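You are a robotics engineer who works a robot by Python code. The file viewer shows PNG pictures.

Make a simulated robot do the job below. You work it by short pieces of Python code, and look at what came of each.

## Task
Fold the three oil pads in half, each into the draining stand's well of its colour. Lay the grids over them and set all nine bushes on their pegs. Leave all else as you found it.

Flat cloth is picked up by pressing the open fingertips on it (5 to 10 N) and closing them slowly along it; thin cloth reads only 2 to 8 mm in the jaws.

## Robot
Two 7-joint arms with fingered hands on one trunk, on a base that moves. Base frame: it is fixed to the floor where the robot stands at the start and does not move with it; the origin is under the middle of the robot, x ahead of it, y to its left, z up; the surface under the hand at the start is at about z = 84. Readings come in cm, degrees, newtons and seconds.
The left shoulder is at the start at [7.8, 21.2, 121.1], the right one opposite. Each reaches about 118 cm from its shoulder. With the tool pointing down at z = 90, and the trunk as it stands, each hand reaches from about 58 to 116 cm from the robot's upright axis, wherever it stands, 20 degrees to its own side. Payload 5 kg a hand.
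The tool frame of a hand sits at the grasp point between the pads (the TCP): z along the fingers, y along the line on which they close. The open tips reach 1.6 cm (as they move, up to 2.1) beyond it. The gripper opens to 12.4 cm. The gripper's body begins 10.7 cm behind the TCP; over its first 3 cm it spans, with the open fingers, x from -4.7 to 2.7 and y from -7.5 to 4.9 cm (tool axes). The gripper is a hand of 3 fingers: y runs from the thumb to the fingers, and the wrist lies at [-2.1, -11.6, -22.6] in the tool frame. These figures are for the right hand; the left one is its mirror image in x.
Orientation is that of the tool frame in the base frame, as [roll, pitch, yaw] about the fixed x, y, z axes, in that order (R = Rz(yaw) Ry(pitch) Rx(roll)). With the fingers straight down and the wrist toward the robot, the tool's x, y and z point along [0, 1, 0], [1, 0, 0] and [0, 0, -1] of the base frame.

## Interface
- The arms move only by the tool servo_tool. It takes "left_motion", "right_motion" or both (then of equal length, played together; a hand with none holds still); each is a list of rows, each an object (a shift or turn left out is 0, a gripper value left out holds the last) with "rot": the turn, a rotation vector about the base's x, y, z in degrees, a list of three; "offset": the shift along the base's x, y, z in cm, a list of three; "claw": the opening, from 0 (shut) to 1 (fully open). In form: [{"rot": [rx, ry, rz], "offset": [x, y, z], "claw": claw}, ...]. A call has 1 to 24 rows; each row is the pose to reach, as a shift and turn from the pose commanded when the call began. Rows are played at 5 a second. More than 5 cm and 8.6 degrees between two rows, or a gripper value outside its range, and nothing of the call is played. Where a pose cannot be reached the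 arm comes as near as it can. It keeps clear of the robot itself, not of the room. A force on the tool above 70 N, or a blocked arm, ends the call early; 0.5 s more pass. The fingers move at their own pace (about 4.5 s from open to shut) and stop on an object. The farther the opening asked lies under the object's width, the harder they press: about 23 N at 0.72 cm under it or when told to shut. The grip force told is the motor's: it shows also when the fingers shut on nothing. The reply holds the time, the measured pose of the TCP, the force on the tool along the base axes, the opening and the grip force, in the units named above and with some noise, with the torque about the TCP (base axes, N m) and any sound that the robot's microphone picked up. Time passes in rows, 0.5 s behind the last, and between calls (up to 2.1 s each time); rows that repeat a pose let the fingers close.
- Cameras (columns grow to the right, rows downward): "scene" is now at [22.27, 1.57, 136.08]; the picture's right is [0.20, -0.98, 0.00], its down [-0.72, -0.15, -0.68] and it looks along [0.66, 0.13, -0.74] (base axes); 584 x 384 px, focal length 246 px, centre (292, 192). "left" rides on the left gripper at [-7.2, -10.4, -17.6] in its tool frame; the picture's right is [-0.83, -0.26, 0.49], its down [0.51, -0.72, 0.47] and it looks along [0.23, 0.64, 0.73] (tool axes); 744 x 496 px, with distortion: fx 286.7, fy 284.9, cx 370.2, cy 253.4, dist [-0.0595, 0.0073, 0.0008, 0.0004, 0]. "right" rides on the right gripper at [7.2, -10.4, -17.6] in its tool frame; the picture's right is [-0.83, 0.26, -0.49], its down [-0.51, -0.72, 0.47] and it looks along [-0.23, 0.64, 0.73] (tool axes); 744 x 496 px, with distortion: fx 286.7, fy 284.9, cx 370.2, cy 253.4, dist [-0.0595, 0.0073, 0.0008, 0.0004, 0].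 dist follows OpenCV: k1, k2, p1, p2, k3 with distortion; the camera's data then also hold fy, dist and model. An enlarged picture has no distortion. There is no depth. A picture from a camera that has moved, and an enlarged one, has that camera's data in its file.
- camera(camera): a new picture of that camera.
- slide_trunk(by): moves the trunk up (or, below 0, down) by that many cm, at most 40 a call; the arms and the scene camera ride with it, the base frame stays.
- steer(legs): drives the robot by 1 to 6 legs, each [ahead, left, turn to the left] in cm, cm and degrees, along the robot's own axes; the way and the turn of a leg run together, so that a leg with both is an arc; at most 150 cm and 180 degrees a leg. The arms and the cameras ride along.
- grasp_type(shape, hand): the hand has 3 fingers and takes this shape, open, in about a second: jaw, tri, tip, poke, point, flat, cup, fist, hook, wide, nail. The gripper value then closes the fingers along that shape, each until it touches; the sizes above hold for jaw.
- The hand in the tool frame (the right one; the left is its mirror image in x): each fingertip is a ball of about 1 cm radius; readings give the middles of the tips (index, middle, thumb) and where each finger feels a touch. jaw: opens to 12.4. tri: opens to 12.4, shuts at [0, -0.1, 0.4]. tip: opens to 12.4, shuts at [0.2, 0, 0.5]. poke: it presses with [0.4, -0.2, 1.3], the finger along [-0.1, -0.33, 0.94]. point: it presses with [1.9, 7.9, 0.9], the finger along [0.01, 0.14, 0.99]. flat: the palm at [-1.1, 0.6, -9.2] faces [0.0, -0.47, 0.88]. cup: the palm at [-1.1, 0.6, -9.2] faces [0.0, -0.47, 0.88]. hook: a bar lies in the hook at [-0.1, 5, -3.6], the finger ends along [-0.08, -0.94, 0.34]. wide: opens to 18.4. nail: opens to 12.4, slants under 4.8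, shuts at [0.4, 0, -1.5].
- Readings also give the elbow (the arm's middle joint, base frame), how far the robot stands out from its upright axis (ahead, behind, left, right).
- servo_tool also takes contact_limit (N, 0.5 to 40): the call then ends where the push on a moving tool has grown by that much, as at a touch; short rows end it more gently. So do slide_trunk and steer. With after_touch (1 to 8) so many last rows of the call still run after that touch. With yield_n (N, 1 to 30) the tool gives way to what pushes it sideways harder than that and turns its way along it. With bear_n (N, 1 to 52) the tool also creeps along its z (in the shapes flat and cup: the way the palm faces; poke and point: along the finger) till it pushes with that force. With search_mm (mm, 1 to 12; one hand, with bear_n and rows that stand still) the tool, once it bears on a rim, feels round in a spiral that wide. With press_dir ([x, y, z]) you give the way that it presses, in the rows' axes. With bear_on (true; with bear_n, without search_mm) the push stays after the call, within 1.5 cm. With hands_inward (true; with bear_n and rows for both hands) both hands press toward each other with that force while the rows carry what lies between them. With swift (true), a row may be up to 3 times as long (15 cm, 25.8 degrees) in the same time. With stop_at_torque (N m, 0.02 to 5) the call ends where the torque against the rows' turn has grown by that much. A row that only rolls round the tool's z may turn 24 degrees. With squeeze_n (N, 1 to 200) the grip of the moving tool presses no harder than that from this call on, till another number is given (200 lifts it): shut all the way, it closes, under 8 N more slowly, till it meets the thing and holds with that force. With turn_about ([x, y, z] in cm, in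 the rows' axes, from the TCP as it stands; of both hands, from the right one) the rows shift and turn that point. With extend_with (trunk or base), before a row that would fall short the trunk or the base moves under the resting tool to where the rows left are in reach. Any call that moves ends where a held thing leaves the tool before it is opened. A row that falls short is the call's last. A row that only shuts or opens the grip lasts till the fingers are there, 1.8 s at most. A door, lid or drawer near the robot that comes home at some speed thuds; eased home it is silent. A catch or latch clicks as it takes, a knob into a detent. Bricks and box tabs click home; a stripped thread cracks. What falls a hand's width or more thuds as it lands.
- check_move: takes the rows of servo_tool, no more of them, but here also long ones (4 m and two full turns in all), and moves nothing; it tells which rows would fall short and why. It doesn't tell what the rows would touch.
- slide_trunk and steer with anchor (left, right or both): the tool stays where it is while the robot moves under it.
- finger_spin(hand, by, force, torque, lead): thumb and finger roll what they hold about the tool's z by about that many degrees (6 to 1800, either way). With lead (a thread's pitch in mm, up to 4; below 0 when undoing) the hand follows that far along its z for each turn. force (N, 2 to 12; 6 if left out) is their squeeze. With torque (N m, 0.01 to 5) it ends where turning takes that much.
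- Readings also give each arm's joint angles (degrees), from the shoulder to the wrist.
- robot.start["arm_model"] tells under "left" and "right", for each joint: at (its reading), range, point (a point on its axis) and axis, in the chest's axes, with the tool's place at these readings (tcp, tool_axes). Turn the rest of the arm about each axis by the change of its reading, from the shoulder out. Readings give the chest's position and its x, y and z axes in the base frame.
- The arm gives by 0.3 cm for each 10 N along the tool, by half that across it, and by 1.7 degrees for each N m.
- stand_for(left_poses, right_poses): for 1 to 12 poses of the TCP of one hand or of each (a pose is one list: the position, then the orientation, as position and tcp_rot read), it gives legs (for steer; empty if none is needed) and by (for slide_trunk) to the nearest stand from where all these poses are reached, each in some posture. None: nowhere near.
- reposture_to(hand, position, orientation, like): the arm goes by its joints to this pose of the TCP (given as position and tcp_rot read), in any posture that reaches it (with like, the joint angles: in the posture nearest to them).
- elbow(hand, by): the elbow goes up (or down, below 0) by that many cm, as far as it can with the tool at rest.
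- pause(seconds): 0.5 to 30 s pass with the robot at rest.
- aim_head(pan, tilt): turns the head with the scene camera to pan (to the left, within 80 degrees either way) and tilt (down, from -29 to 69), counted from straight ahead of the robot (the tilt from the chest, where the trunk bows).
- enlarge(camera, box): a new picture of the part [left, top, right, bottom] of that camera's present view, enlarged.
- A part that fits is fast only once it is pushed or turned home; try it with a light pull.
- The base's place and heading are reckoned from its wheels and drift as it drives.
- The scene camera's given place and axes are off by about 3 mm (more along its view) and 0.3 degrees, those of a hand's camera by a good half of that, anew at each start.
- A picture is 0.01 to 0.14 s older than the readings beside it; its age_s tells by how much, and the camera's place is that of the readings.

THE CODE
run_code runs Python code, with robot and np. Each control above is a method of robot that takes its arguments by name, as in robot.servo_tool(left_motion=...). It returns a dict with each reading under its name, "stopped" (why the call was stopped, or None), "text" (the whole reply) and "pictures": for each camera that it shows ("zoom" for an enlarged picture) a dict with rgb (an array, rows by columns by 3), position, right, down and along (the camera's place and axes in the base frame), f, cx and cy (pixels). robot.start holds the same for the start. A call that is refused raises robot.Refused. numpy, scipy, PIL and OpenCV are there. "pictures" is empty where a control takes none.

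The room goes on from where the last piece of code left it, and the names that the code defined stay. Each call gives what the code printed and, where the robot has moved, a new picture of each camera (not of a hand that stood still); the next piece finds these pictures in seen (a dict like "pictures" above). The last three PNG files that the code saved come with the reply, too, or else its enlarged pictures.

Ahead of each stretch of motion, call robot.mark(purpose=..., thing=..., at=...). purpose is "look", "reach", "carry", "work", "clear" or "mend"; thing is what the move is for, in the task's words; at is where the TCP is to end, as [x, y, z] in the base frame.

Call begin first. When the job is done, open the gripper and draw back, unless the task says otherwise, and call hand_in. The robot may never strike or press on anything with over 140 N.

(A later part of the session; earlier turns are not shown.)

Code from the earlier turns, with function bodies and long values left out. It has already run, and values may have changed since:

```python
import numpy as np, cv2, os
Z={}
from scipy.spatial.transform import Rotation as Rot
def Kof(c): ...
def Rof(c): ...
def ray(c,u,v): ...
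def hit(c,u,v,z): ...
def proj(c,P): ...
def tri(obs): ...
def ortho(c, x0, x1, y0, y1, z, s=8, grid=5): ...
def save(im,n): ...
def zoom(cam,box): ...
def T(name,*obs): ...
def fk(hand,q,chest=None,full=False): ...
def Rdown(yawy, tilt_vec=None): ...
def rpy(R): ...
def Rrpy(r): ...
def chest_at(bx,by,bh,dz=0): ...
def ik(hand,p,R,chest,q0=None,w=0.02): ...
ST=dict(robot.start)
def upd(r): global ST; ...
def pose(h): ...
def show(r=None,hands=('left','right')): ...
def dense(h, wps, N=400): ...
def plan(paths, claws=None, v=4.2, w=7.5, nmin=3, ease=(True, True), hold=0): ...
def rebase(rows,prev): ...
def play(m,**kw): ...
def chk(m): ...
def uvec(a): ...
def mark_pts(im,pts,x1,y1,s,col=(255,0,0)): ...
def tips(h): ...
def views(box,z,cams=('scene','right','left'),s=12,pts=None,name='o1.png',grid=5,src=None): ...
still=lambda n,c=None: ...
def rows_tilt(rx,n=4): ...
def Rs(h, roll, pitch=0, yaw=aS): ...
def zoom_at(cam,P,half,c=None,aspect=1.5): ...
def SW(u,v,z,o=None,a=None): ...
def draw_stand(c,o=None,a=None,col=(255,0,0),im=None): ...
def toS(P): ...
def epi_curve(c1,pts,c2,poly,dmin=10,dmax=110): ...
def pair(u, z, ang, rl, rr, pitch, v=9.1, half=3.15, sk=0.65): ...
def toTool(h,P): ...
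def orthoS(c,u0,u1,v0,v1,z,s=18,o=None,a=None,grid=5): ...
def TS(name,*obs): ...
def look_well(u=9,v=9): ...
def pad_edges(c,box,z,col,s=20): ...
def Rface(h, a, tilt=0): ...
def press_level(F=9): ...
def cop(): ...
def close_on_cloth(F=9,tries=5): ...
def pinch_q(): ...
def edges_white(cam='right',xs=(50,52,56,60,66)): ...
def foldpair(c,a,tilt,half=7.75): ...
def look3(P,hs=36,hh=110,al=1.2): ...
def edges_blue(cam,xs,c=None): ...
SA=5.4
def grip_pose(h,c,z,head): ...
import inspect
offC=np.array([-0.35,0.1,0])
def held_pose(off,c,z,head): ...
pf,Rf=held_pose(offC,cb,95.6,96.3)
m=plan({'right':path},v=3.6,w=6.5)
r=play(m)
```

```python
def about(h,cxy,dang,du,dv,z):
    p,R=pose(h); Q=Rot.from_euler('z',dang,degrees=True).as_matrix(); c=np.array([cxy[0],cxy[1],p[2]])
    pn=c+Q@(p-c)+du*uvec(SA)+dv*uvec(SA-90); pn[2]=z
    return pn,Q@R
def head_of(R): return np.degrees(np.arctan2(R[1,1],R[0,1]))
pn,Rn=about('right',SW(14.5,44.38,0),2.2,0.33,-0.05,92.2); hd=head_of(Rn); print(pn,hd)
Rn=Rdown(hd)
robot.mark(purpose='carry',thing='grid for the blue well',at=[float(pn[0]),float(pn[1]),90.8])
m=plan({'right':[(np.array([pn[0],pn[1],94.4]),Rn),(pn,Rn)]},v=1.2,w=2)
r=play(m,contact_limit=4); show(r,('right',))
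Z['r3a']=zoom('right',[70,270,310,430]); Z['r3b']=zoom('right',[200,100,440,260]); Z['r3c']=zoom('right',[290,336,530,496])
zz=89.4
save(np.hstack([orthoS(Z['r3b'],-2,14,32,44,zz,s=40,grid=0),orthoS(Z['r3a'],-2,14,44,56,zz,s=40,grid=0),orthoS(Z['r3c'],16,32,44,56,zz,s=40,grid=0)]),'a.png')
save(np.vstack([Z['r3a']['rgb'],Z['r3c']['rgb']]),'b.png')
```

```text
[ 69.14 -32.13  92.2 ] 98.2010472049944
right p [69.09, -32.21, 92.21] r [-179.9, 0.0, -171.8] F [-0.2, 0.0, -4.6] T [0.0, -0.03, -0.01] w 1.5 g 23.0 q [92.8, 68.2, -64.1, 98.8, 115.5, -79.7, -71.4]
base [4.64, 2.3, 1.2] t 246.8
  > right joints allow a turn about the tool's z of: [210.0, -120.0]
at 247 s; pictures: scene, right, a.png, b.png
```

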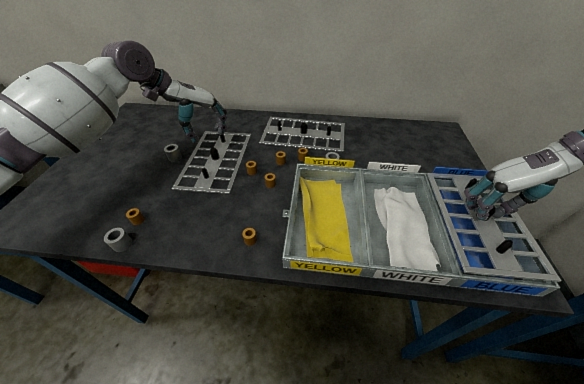

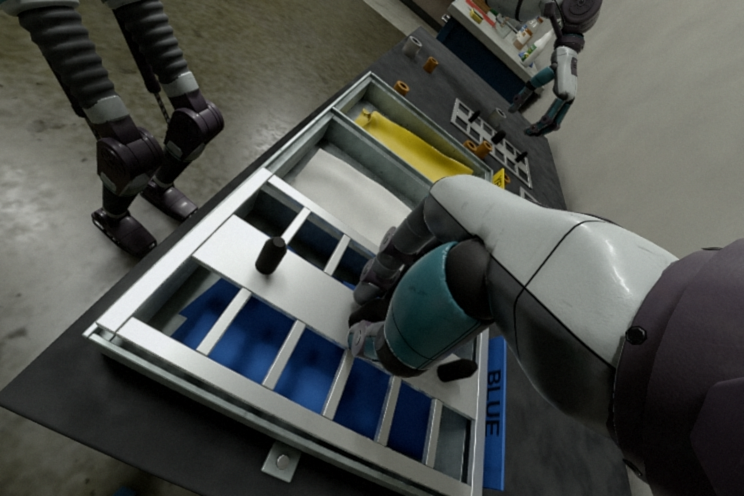

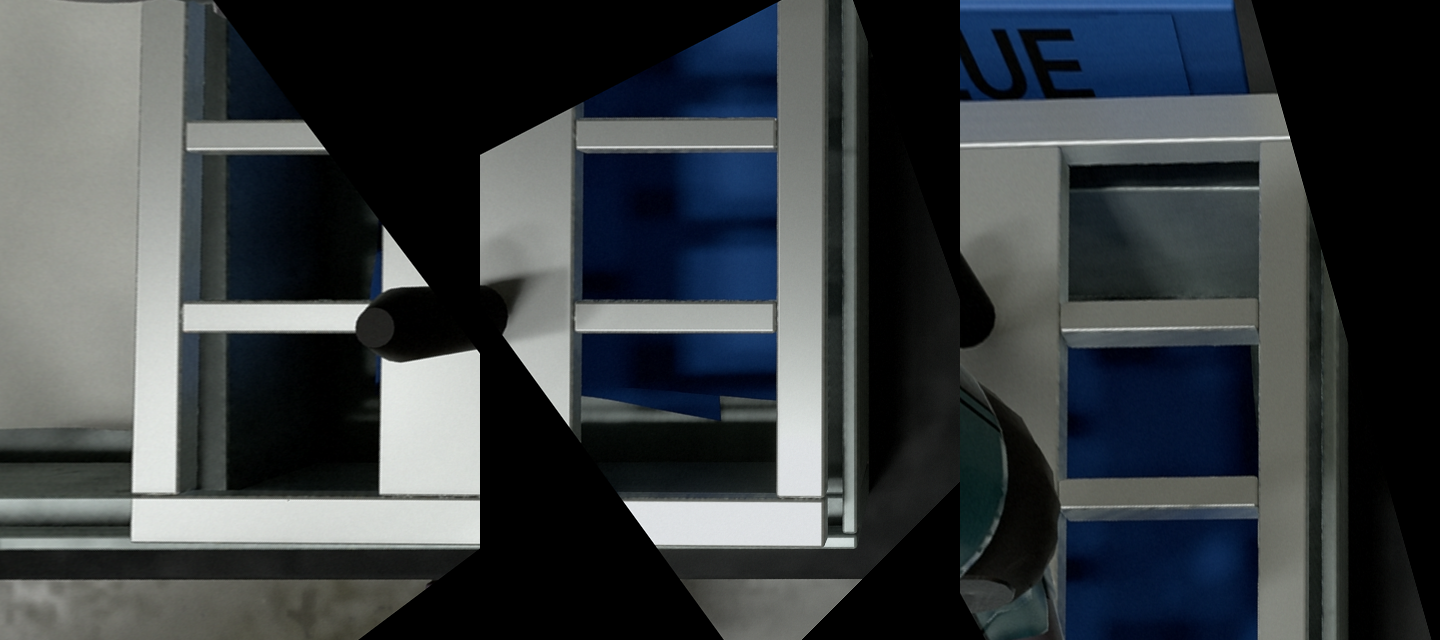

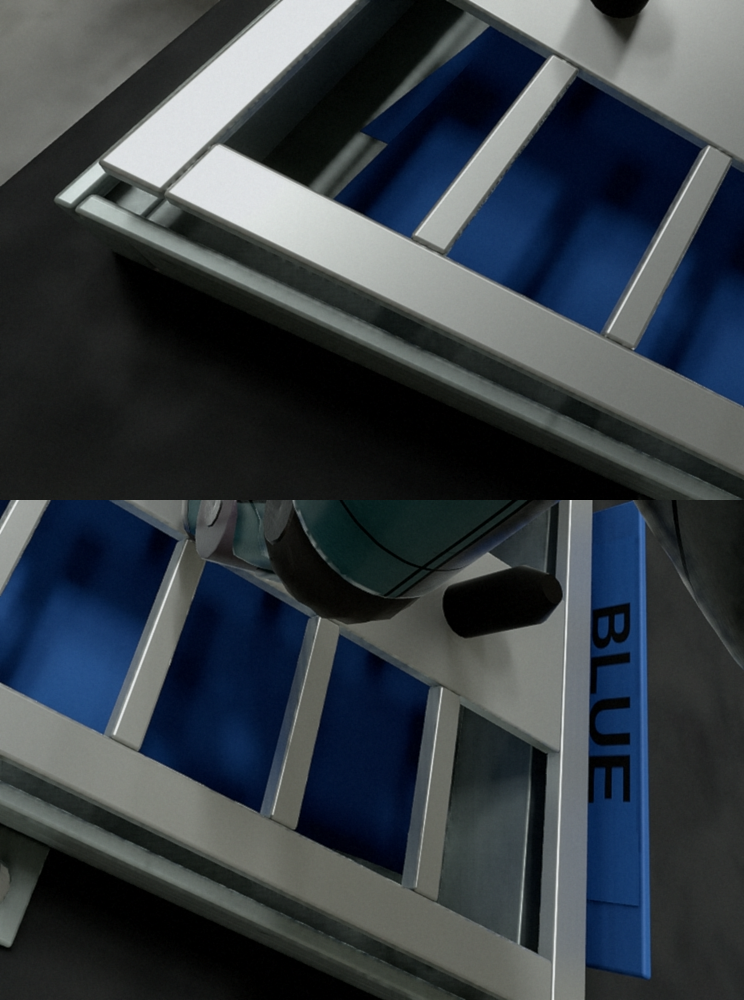

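```python
p1=pn+0.2*uvec(SA)
p0,_=pose('right')
rows=[{'offset':[float(p1[0]-pn[0]),float(p1[1]-pn[1]),float(dz)]} for dz in (-0.25,-0.6,-0.9,-1.15,-1.35,-1.55,-1.75,-1.9)]
r=upd(robot.servo_tool(right_motion=rows,contact_limit=5)); show(r,('right',))
```

```text
STOPPED: stopped in row 6 (right hand): the force on the tool changed by as much as was asked; the commanded pose now lies on the row's line, as far along as the tool got
right p [69.35, -32.15, 91.19] r [180.0, 0.1, -171.9] F [0.0, -0.3, -2.0] T [0.06, -0.08, -0.05] w 1.5 g 22.9 q [91.8, 67.8, -64.0, 98.3, 115.1, -79.0, -72.1]
base [4.64, 2.3, 1.2] t 248.6
  > right joints allow a turn about the tool's z of: [210.0, -120.0]
  > stopped in row 6 (right hand): the force on the tool changed by as much as was asked; the commanded pose now lies on the row's line, as far along as the tool got
at 249 s; pictures: scene, right
```

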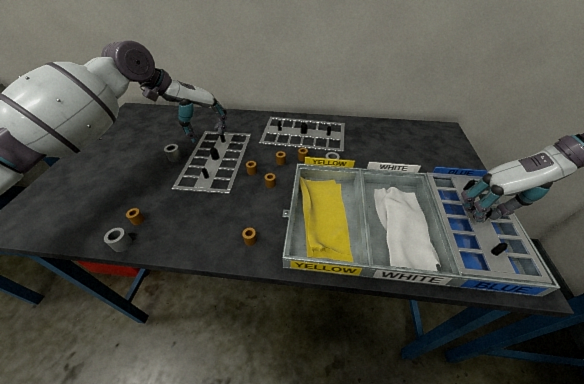

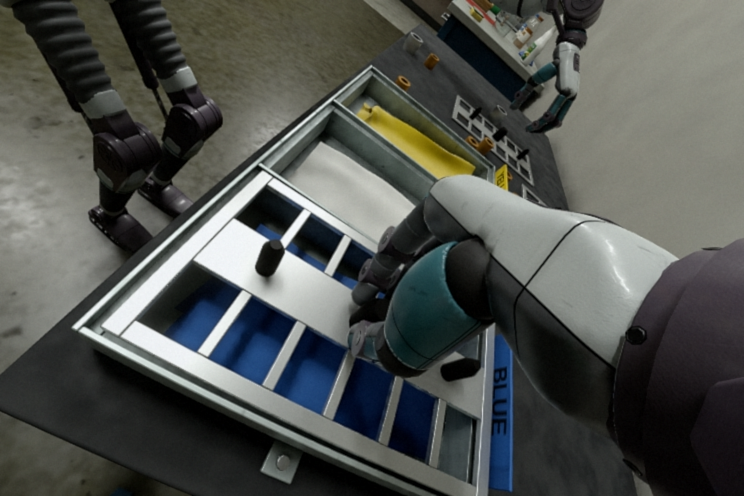

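```python
Z['r4']=seen['right']; Z['s4']=seen['scene']
Z['r4a']=zoom('right',[60,270,240,390]); Z['r4b']=zoom('right',[220,130,340,210]); Z['r4c']=zoom('right',[370,356,580,496])
Z['s4a']=zoom('scene',[410,155,530,235]); Z['s4b']=zoom('scene',[445,220,565,300])
save(np.vstack([Z['r4a']['rgb'],Z['r4b']['rgb']]),'a.png'); save(Z['r4c']['rgb'],'b.png'); save(np.vstack([Z['s4a']['rgb'],Z['s4b']['rgb']]),'c.png')
```

```text
at 249 s; pictures: a.png, b.png, c.png
```

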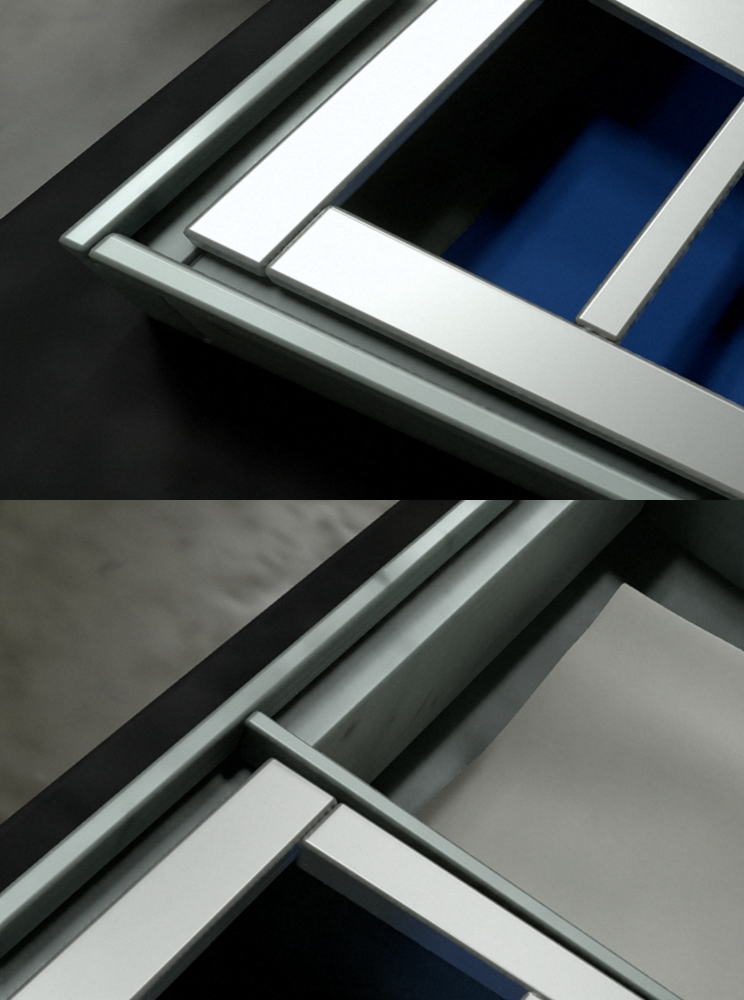

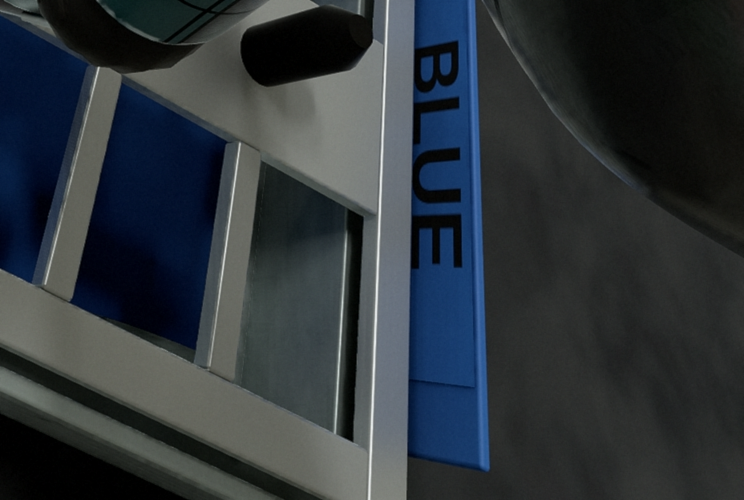

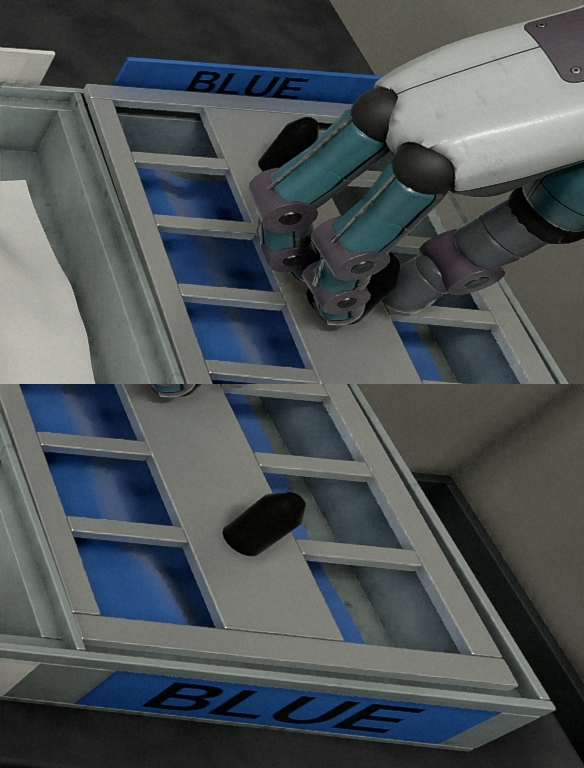

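```python
save(np.hstack([orthoS(Z['r4b'],-1,5,33,41,88.85,s=80,grid=1),orthoS(Z['r4a'],-1,5,47,55,88.85,s=80,grid=1)]),'a.png')
save(np.hstack([orthoS(Z['r4c'],24,33,44,54,88.85,s=60,grid=1),orthoS(Z['r4c'],24,33,44,54,89.6,s=60,grid=1)]),'b.png')
```

```text
at 249 s; pictures: a.png, b.png
```

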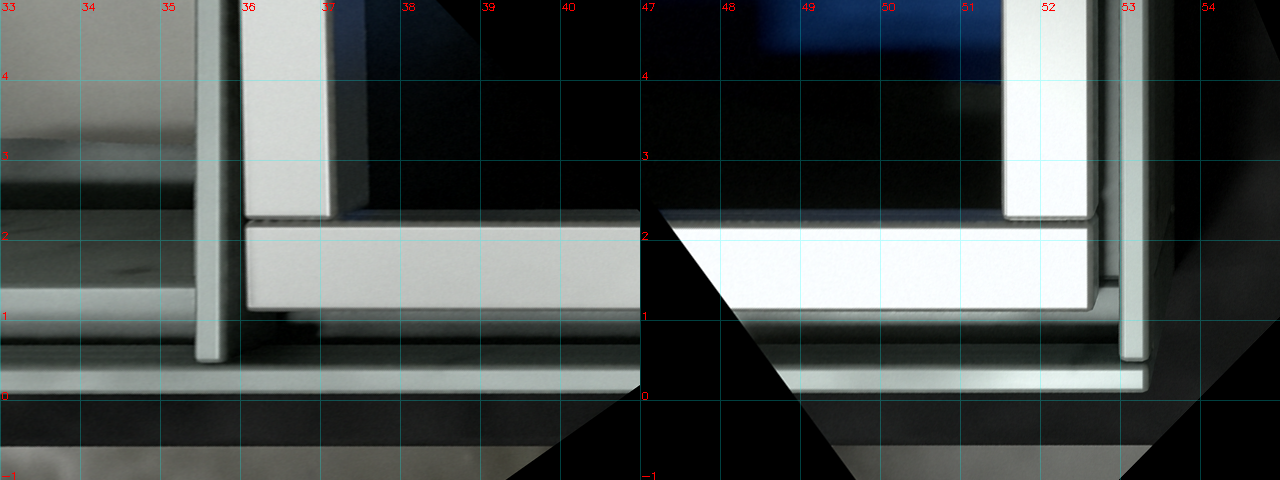

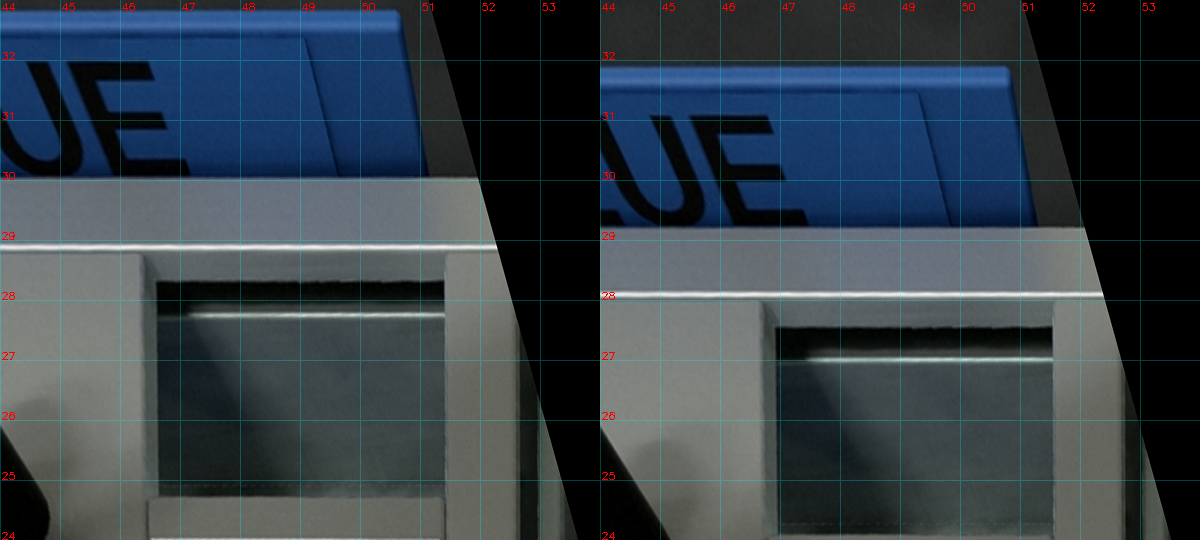

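```python
d=-0.4*uvec(SA)
robot.mark(purpose='mend',thing='grid for the blue well',at=[68.95,-32.19,90.8])
rows=[{'offset':[float(d[0]*0.6),float(d[1]*0.6),0.05]},{'offset':[float(d[0]),float(d[1]),0.05]},{'offset':[float(d[0]),float(d[1]),-0.05]}]+[{'offset':[float(d[0]),float(d[1]),dz]} for dz in (-0.2,-0.35,-0.5,-0.65,-0.8)]
r=upd(robot.servo_tool(right_motion=rows,contact_limit=5)); show(r,('right',))
Z['r5a']=zoom('right',[60,270,240,390]); Z['r5b']=zoom('right',[220,130,340,210]); Z['r5c']=zoom('right',[370,356,580,496])
Z['s5a']=zoom('scene',[410,155,530,235])
save(np.hstack([orthoS(Z['r5b'],-1,5,33,41,88.85,s=80,grid=1),orthoS(Z['r5a'],-1,5,47,55,88.85,s=80,grid=1)]),'a.png')
save(Z['r5c']['rgb'],'b.png'); save(Z['s5a']['rgb'],'c.png')
```

```text
STOPPED: stopped in row 8 (right hand): the force on the tool changed by as much as was asked; the commanded pose now lies on the row's line, as far along as the tool got
right p [68.94, -32.19, 90.8] r [179.9, 0.1, -171.9] F [-0.6, -0.4, -2.0] T [0.08, -0.06, -0.05] w 1.5 g 23.0 q [91.2, 68.2, -63.8, 98.8, 115.1, -78.6, -72.2]
base [4.64, 2.3, 1.2] t 250.8
  > right joints allow a turn about the tool's z of: [210.0, -120.0]
  > stopped in row 8 (right hand): the force on the tool changed by as much as was asked; the commanded pose now lies on the row's line, as far along as the tool got
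at 251 s; pictures: scene, right, a.png, b.png, c.png
```

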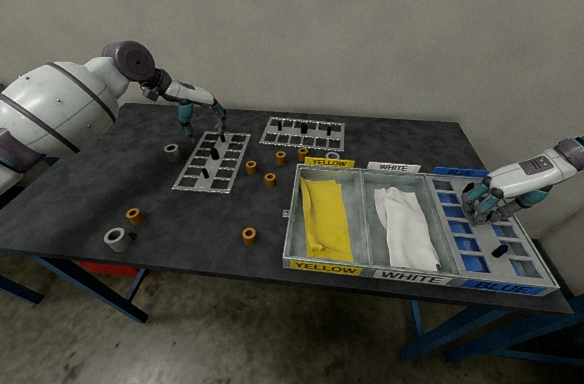

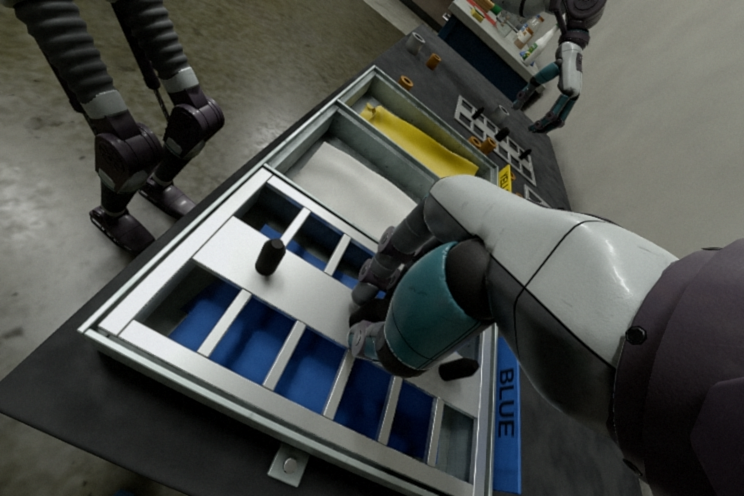

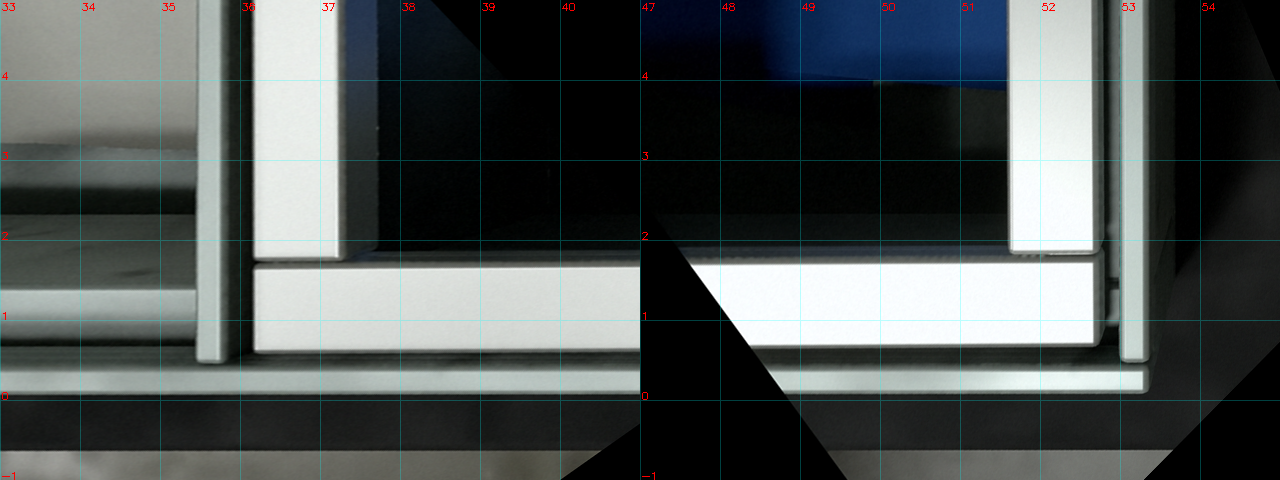

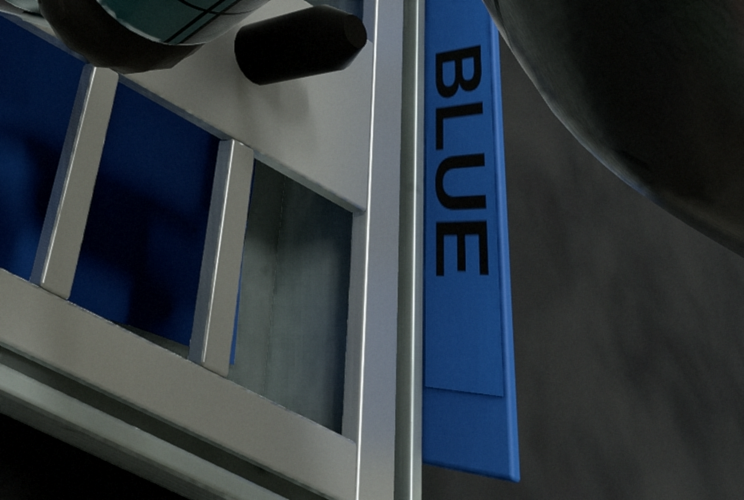

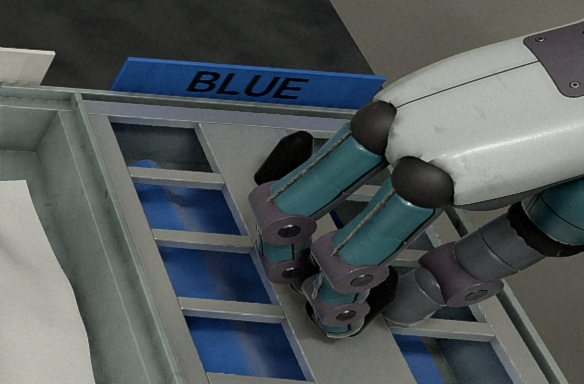

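```python
Z['s5B']=zoom('scene',[245,100,365,180])
Z['l5B']=zoom('left',[290,60,530,220])
save(np.hstack([ortho(Z['n_right'],90,114,-2,33,84.55,s=18,grid=2),ortho(Z['l5B'],90,114,-2,33,85.2,s=18,grid=2)]),'a.png')
save(ortho(Z['s5B'],90,114,-2,33,84.85,s=18,grid=2),'b.png')
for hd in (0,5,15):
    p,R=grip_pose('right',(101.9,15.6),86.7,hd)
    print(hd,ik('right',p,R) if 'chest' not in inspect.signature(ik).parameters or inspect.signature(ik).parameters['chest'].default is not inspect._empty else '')
```

```text
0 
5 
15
at 251 s; pictures: a.png, b.png
```

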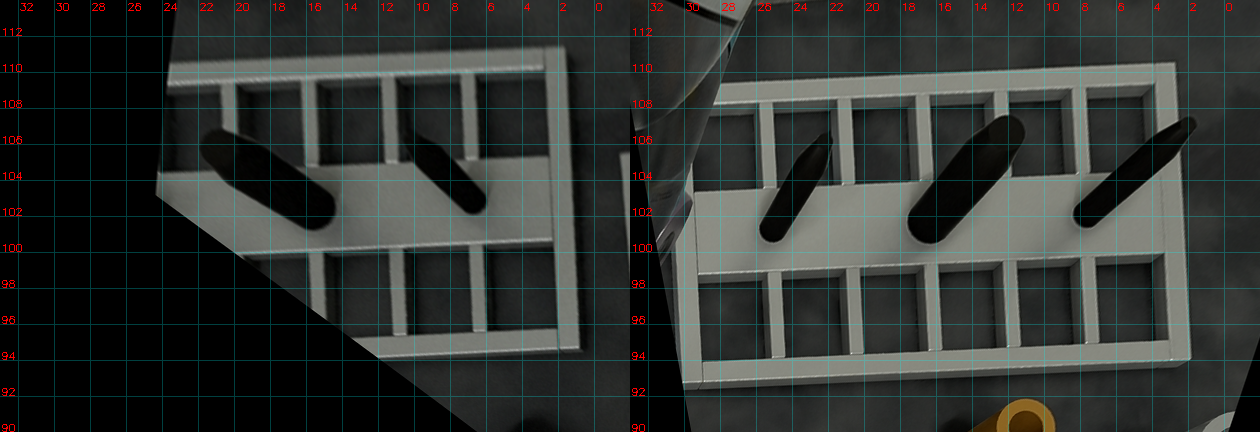

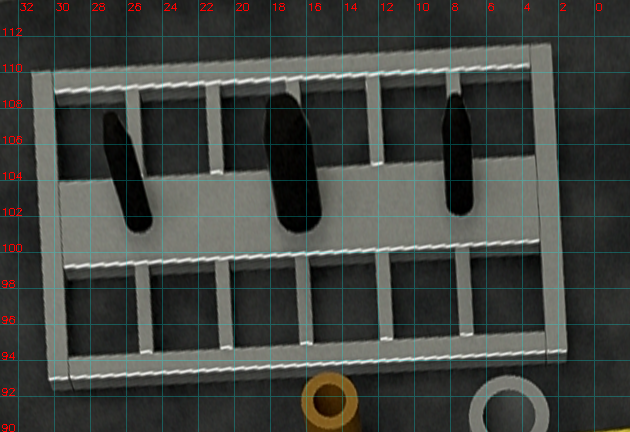

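```python
pR,RR=pose('right'); pL,RL=pose('left')
pB,RB=grip_pose('right',(102.3,15.7),91.0,4.0)
pA,RA=grip_pose('left',(82.25,41.15),87.1,-40.0)
print(pB,pA)
pathR=[(pR+[0,0,5.0],RR),(pR+[3,3,8.5],Rdown(90)),(np.array([87,-7,100.]),Rdown(46)),(pB+[-1.2,-1.8,5.5],Rdown(7)),(pB,RB)]
pathL=[(pL,RL),(pL+(pA-pL)*[0.3,0.3,0.03],RL),(pL+(pA-pL)*[0.9,0.9,0.2],RA),(pL+(pA-pL)*[1,1,0.6],RA),(pA,RA)]
m=plan({'right':pathR,'left':pathL},claws={'right':0.46}); chk(m)
# later: B over the white well, A over the yellow well
for h,(p,R) in (('right',held_pose(offC,SW(14.7,26.6,0),90.8,97)),('left',held_pose(np.array([0.4,0.1,0]),SW(14.7,8.9,0),91.2,-41.5))):
    p0,R0=pose(h)
    rr=robot.check_move(**{h+'_motion':[{'offset':list(map(float,p-p0)),'rot':list(map(float,np.degrees(Rot.from_matrix(R@R0.T).as_rotvec())))}]}); print(h,p,rr['text'])
```

```text
[102.13  15.94  91.  ] [81.97 41.05 87.1 ]
19 rows: every row is in reach
left fingertips at the last pose, as now bent (base frame): [[84.5, 38.0, 86.6], [86.1, 39.7, 86.6], [78.9, 43.7, 86.8]]
right fingertips at the last pose, as now bent (base frame): [[103.3, 17.0, 90.5], [103.8, 14.5, 90.5], [100.1, 15.8, 90.7]]
right [ 67.3  -14.79  90.8 ] every row is in reach
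right fingertips at the last pose, as now bent (base frame): [[66.1, -13.6, 90.3], [68.7, -13.0, 90.3], [67.5, -16.8, 90.5]]
left [65.63  2.74 91.2 ] every row is in reach
left fingertips at the last pose, as now bent (base frame): [[68.0, -0.4, 90.7], [69.7, 1.3, 90.7], [62.6, 5.4, 90.9]]
at 251 s; pictures: scene
```

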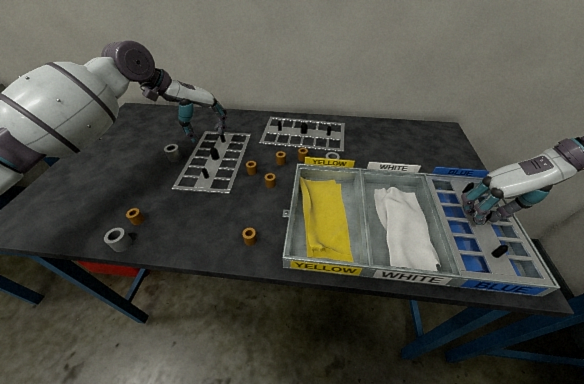

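```python
robot.mark(purpose='clear',thing='grid in the blue well',at=[float(x) for x in pR])
r=upd(robot.servo_tool(right_motion=[{'claw':0.46}])); show(r,('right',))
robot.mark(purpose='reach',thing='grids for the white and yellow wells',at=[float(x) for x in pB])
m=plan({'right':pathR,'left':pathL},claws={'right':0.46})
r=play(m); show(r)
```

```text
right p [68.94, -32.2, 90.79] r [-179.9, 0.1, -171.8] F [-0.2, 0.0, 0.0] T [0.0, -0.04, -0.01] w 5.53 g 0.0 q [91.2, 68.2, -63.8, 98.9, 114.9, -78.7, -72.1]
base [4.64, 2.3, 1.2] t 252.5
  > left_mean force: [0.0, 0.13, -0.14]
  > right_mean force: [-0.57, -0.01, -0.17]
  > right joints allow a turn about the tool's z of: [210.0, -120.0]
left p [82.01, 41.09, 87.15] r [179.9, 0.1, 50.2] F [0.1, 0.2, 0.1] T [-0.02, 0.02, -0.02] w 5.74 g 0.0 q [75.5, 58.5, -42.5, 92.0, 81.1, -63.3, -20.1]
right p [102.1, 16.03, 91.0] r [-179.7, -0.2, 94.2] F [-0.4, 0.0, 0.2] T [0.0, -0.06, 0.01] w 5.53 g 0.1 q [108.7, 4.9, -79.4, 55.2, 48.2, -66.9, 51.3]
base [4.64, 2.3, 1.2] t 256.8
  > left joints allow a turn about the tool's z of: [150.0, -180.0]
  > right joints allow a turn about the tool's z of: [60.0, -70.0]
at 257 s; pictures: scene, right, left
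```

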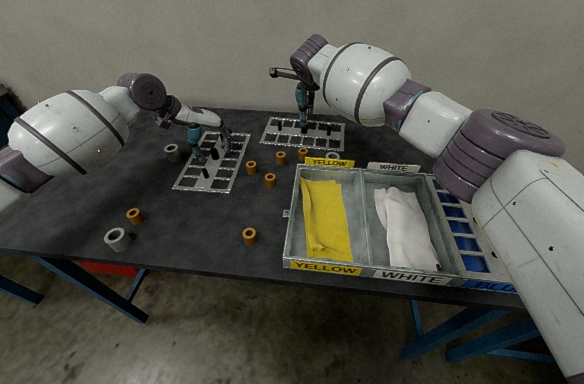

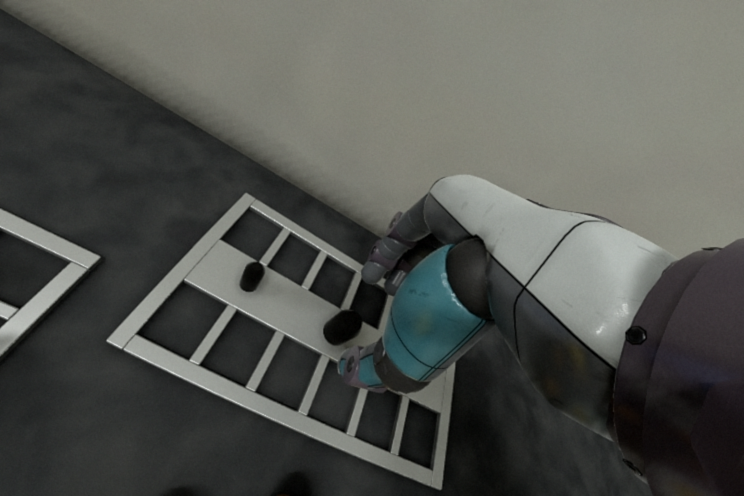

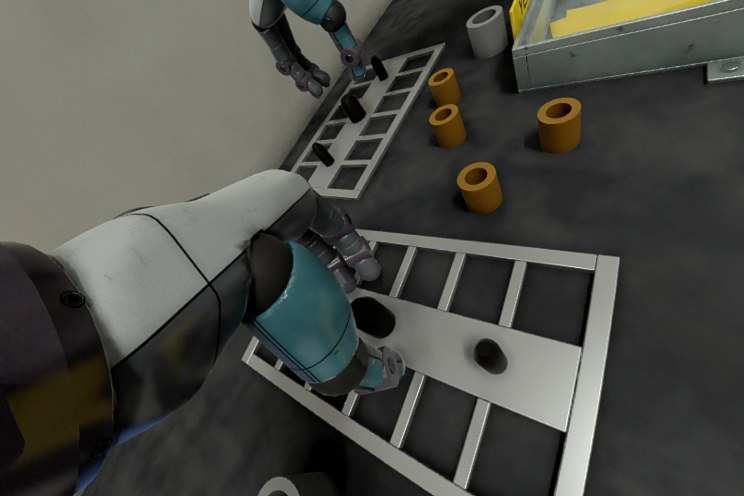

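```python
Z['l6']=seen['left']; Z['r6']=seen['right']; Z['s6']=seen['scene']
Z['l6z']=zoom('left',[320,220,650,440]); Z['r6z']=zoom('right',[220,230,430,370])
save(Z['l6z']['rgb'],'a.png')
ims=[]
for k in ('l1','l6z'):
    ims.append(ortho(Z[k],66,88,30,46,85.2,s=36,grid=1))
save(np.hstack(ims),'b.png')
save(np.hstack([ortho(Z['r6'],91,113,0,32,84.6,s=24,grid=2),ortho(Z['r6z'],97.8,108.8,11,20,84.6,s=48,grid=1)]),'c.png')
```

```text
at 257 s; pictures: a.png, b.png, c.png
```

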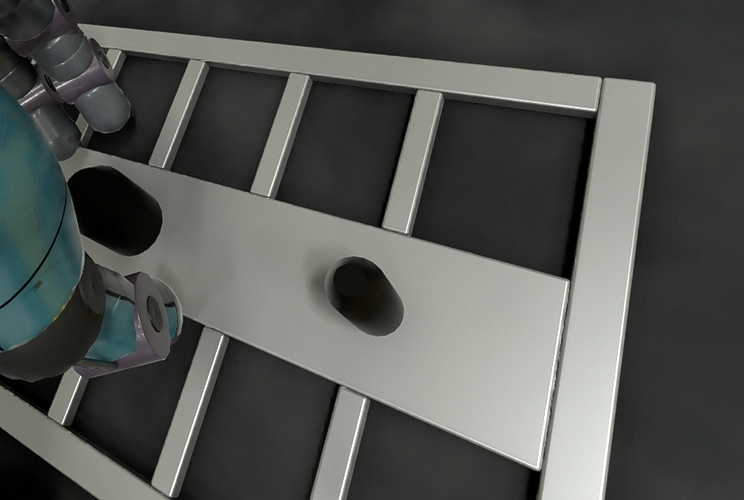

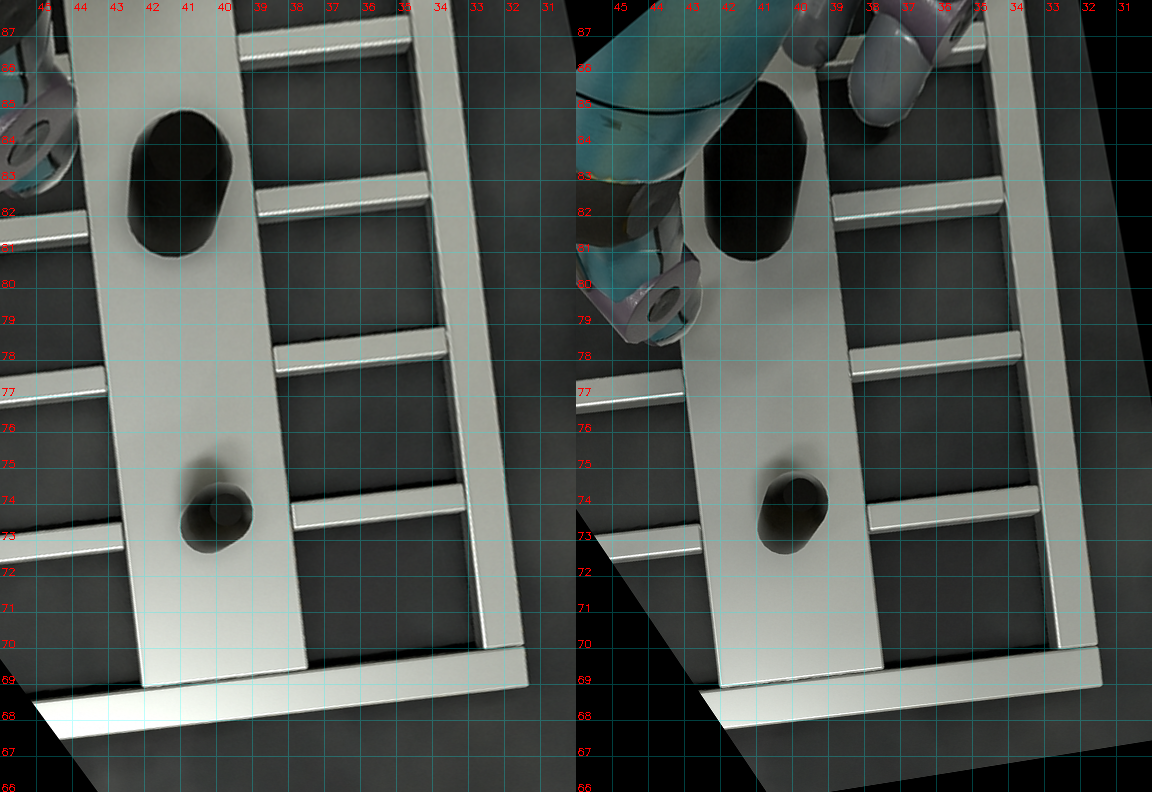

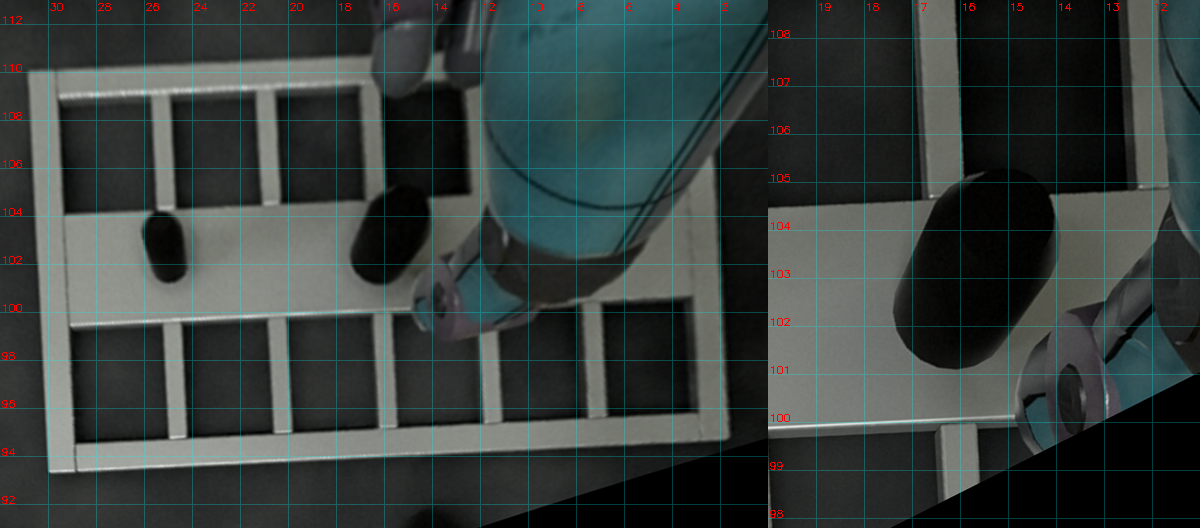

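```python
def overlay(c,h,extra=()):
    im=c['rgb'].copy(); p,R=pose(h)
    for t in ST[h+'_fingertips']:
        P=p+R@np.array(t); u,v=proj(c,P)[0]; dist=np.linalg.norm(P-np.array(c['position']))
        e=np.cross(P-np.array(c['position']),[0,0,1.]); e/=np.linalg.norm(e); f=np.cross(e,P-np.array(c['position'])); f/=np.linalg.norm(f)
        pts=proj(c,np.array([P+0.9*(np.cos(a)*e+np.sin(a)*f) for a in np.linspace(0,2*np.pi,40)]))
        cv2.polylines(im,[np.round(pts).astype(np.int32)],True,(255,255,0),1); cv2.circle(im,(int(u),int(v)),2,(255,0,0),-1)
    for C,rad in extra:
        pts=proj(c,np.array([np.array(C)+rad*np.array([np.cos(a),np.sin(a),0]) for a in np.linspace(0,2*np.pi,40)]))
        cv2.polylines(im,[np.round(pts).astype(np.int32)],True,(0,255,0),1)
    return im
Z['l6f']=zoom('left',[280,240,520,400]); Z['r6f']=zoom('right',[250,240,490,400])
save(overlay(Z['l6f'],'left',[([82.3,41.14,84.85],1.28),([82.3,41.14,87.5],1.28)]),'a.png')
save(overlay(Z['r6f'],'right',[([102.52,16.03,84.35],1.28),([102.52,16.03,87.0],1.28)]),'b.png')
```

```text
at 257 s; pictures: a.png, b.png
```

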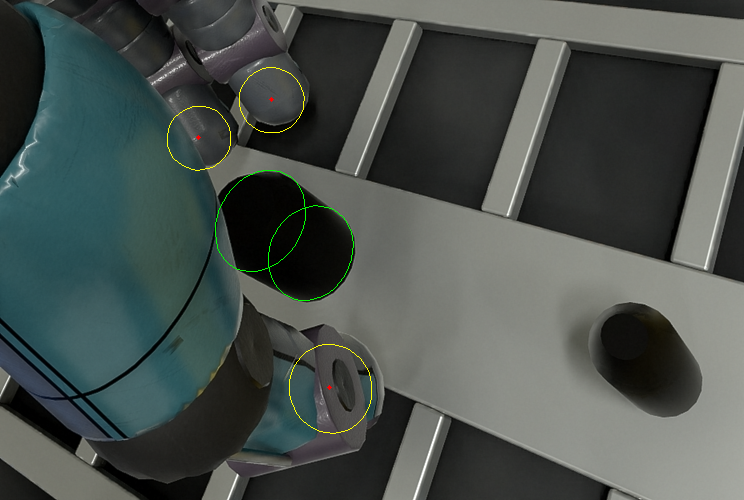

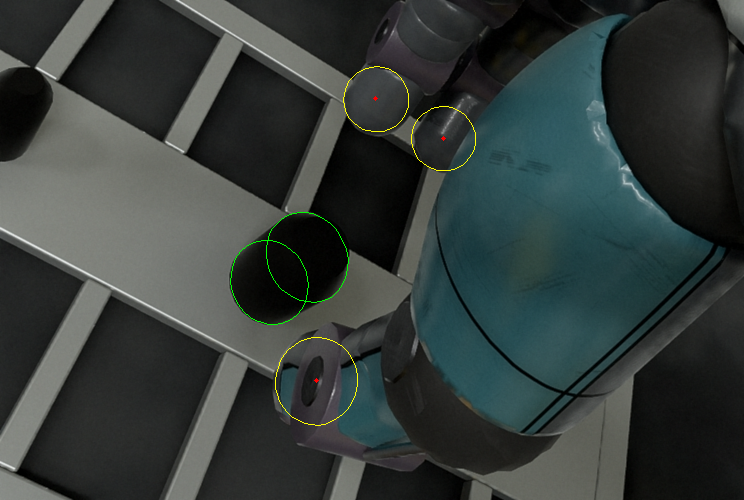

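```python
pB2=np.array([102.25,16.36,86.7]); RB=Rdown(4.0)
robot.mark(purpose='reach',thing='grids for the white and yellow wells',at=[float(x) for x in pB2])
m=plan({'right':[(np.array([pB2[0],pB2[1],89.6]),RB),(pB2,RB)]},v=1.0,nmin=8)
n=len(m['right_motion'])
m['left_motion']=[{'claw':float(c)} for c in np.linspace(0.42,0.12,n)]
r=play(m,squeeze_n=7); show(r); print(ST['left_touch'],ST['left_fingertips'])
```

```text
left p [82.03, 41.05, 87.13] r [179.9, 0.1, 50.2] F [1.5, -1.1, -0.2] T [-0.05, -0.03, -0.01] w 1.89 g 7.0 q [75.5, 58.5, -42.5, 92.0, 81.0, -63.2, -20.1]
right p [102.28, 16.29, 86.64] r [179.7, 0.2, 94.2] F [-0.5, 0.0, 0.4] T [-0.01, -0.06, 0.0] w 5.53 g 0.0 q [106.5, 4.0, -81.3, 53.3, 46.3, -63.6, 52.5]
base [4.64, 2.3, 1.2] t 258.8
  > left joints allow a turn about the tool's z of: [150.0, -180.0]
  > right joints allow a turn about the tool's z of: [50.0, -60.0]
[[-0.47, 1.05, 0.52], [1.1, 1.13, 0.51], [0.21, -1.26, 0.36]] [[-0.73, 1.86, 0.59], [1.52, 1.94, 0.47], [0.03, -2.11, 0.35]]
at 259 s; pictures: scene, right, left
```

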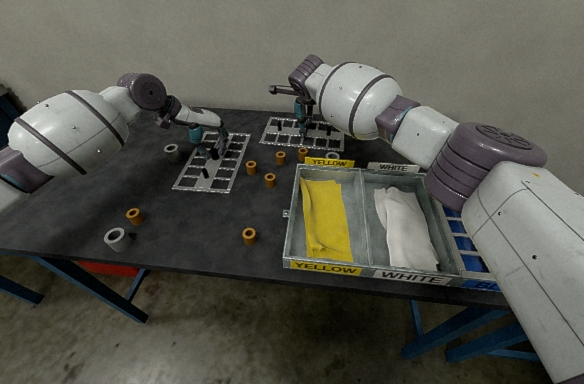

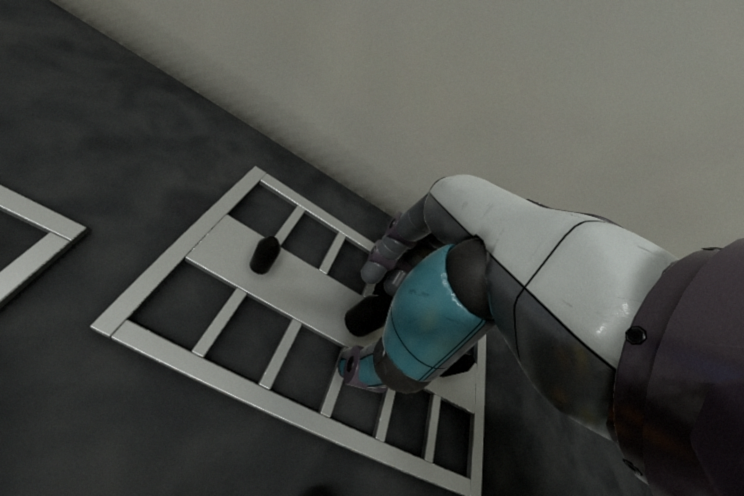

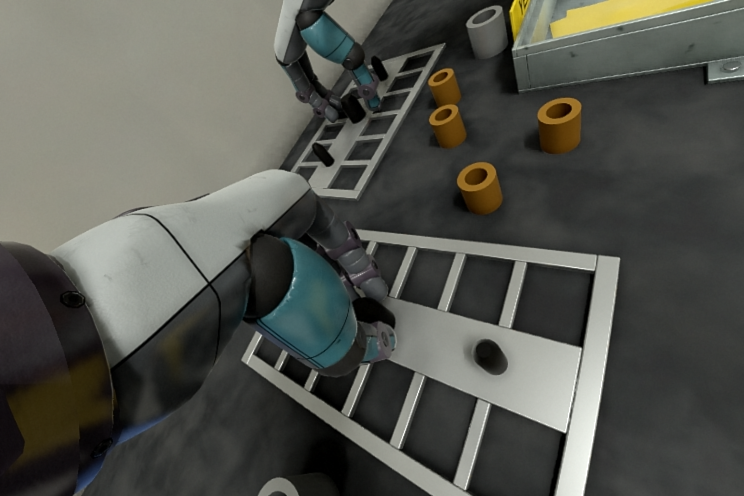

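```python
Z['r7']=seen['right']; Z['r7z']=zoom('right',[250,240,490,400])
save(ortho(Z['r7z'],97.8,108.8,11,20,86.64-1.82,s=48,grid=1),'a.png')
```

```text
at 259 s; pictures: a.png
```

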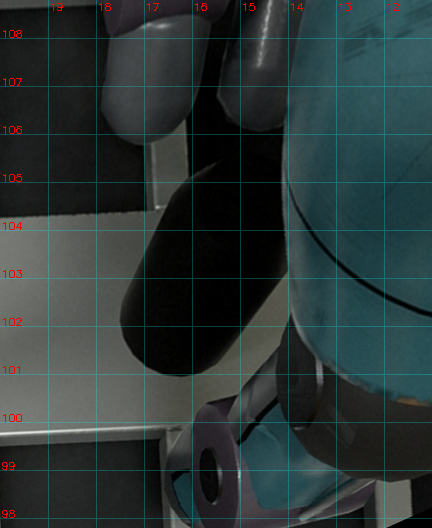

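```python
rows=[{'offset':[-0.15,0.17,0.0],'claw':float(c)} for c in np.linspace(0.38,0.10,7)]
r=upd(robot.servo_tool(right_motion=rows,squeeze_n=7)); show(r,('right',)); print(ST['right_touch'])
ok=all(t is not None for t in ST['right_touch']) and ST['right_width']>1.5
if ok:
    rows=[{'claw':0.06},{'claw':0.03},{'claw':0.0}]
    r=upd(robot.servo_tool(left_motion=rows,right_motion=rows,squeeze_n=20)); show(r); print(ST['left_touch'],ST['right_touch'])
```

```text
right p [102.12, 16.48, 86.71] r [179.7, 0.2, 94.2] F [-1.2, 0.2, 0.8] T [0.0, -0.06, -0.01] w 2.2 g 5.2 q [106.5, 4.0, -81.3, 53.5, 46.2, -63.8, 52.7]
base [4.64, 2.3, 1.2] t 262.3
  > left_mean force: [1.55, -1.14, -0.09]
  > right_mean force: [-0.79, 0.14, 0.39]
  > right joints allow a turn about the tool's z of: [50.0, -70.0]
[[0.35, 1.28, 0.44], [-1.15, 1.29, 0.33], [-0.28, -1.0, 0.24]]
left p [81.99, 41.04, 87.08] r [179.8, 0.1, 50.2] F [1.1, -1.9, -0.1] T [-0.09, 0.0, -0.04] w 1.71 g 20.0 q [75.4, 58.5, -42.5, 92.0, 81.1, -63.2, -20.1]
right p [102.08, 16.52, 86.66] r [179.6, 0.2, 94.3] F [-2.8, 1.3, 0.5] T [-0.02, -0.06, 0.02] w 2.1 g 20.4 q [106.4, 4.0, -81.3, 53.6, 46.1, -63.8, 52.8]
base [4.64, 2.3, 1.2] t 263.4
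  > left_mean force: [1.35, -1.34, -0.13]
  > right_mean force: [-2.33, 0.68, 0.58]
  > left joints allow a turn about the tool's z of: [150.0, -180.0]
  > right joints allow a turn about the tool's z of: [50.0, -70.0]
[[-0.43, 1.11, 0.47], [1.04, 1.21, 0.49], [0.24, -1.09, 0.37]] [[0.36, 1.24, 0.41], [-1.14, 1.3, 0.34], [-0.09, -1.01, 0.35]]
at 263 s; pictures: scene, right
```

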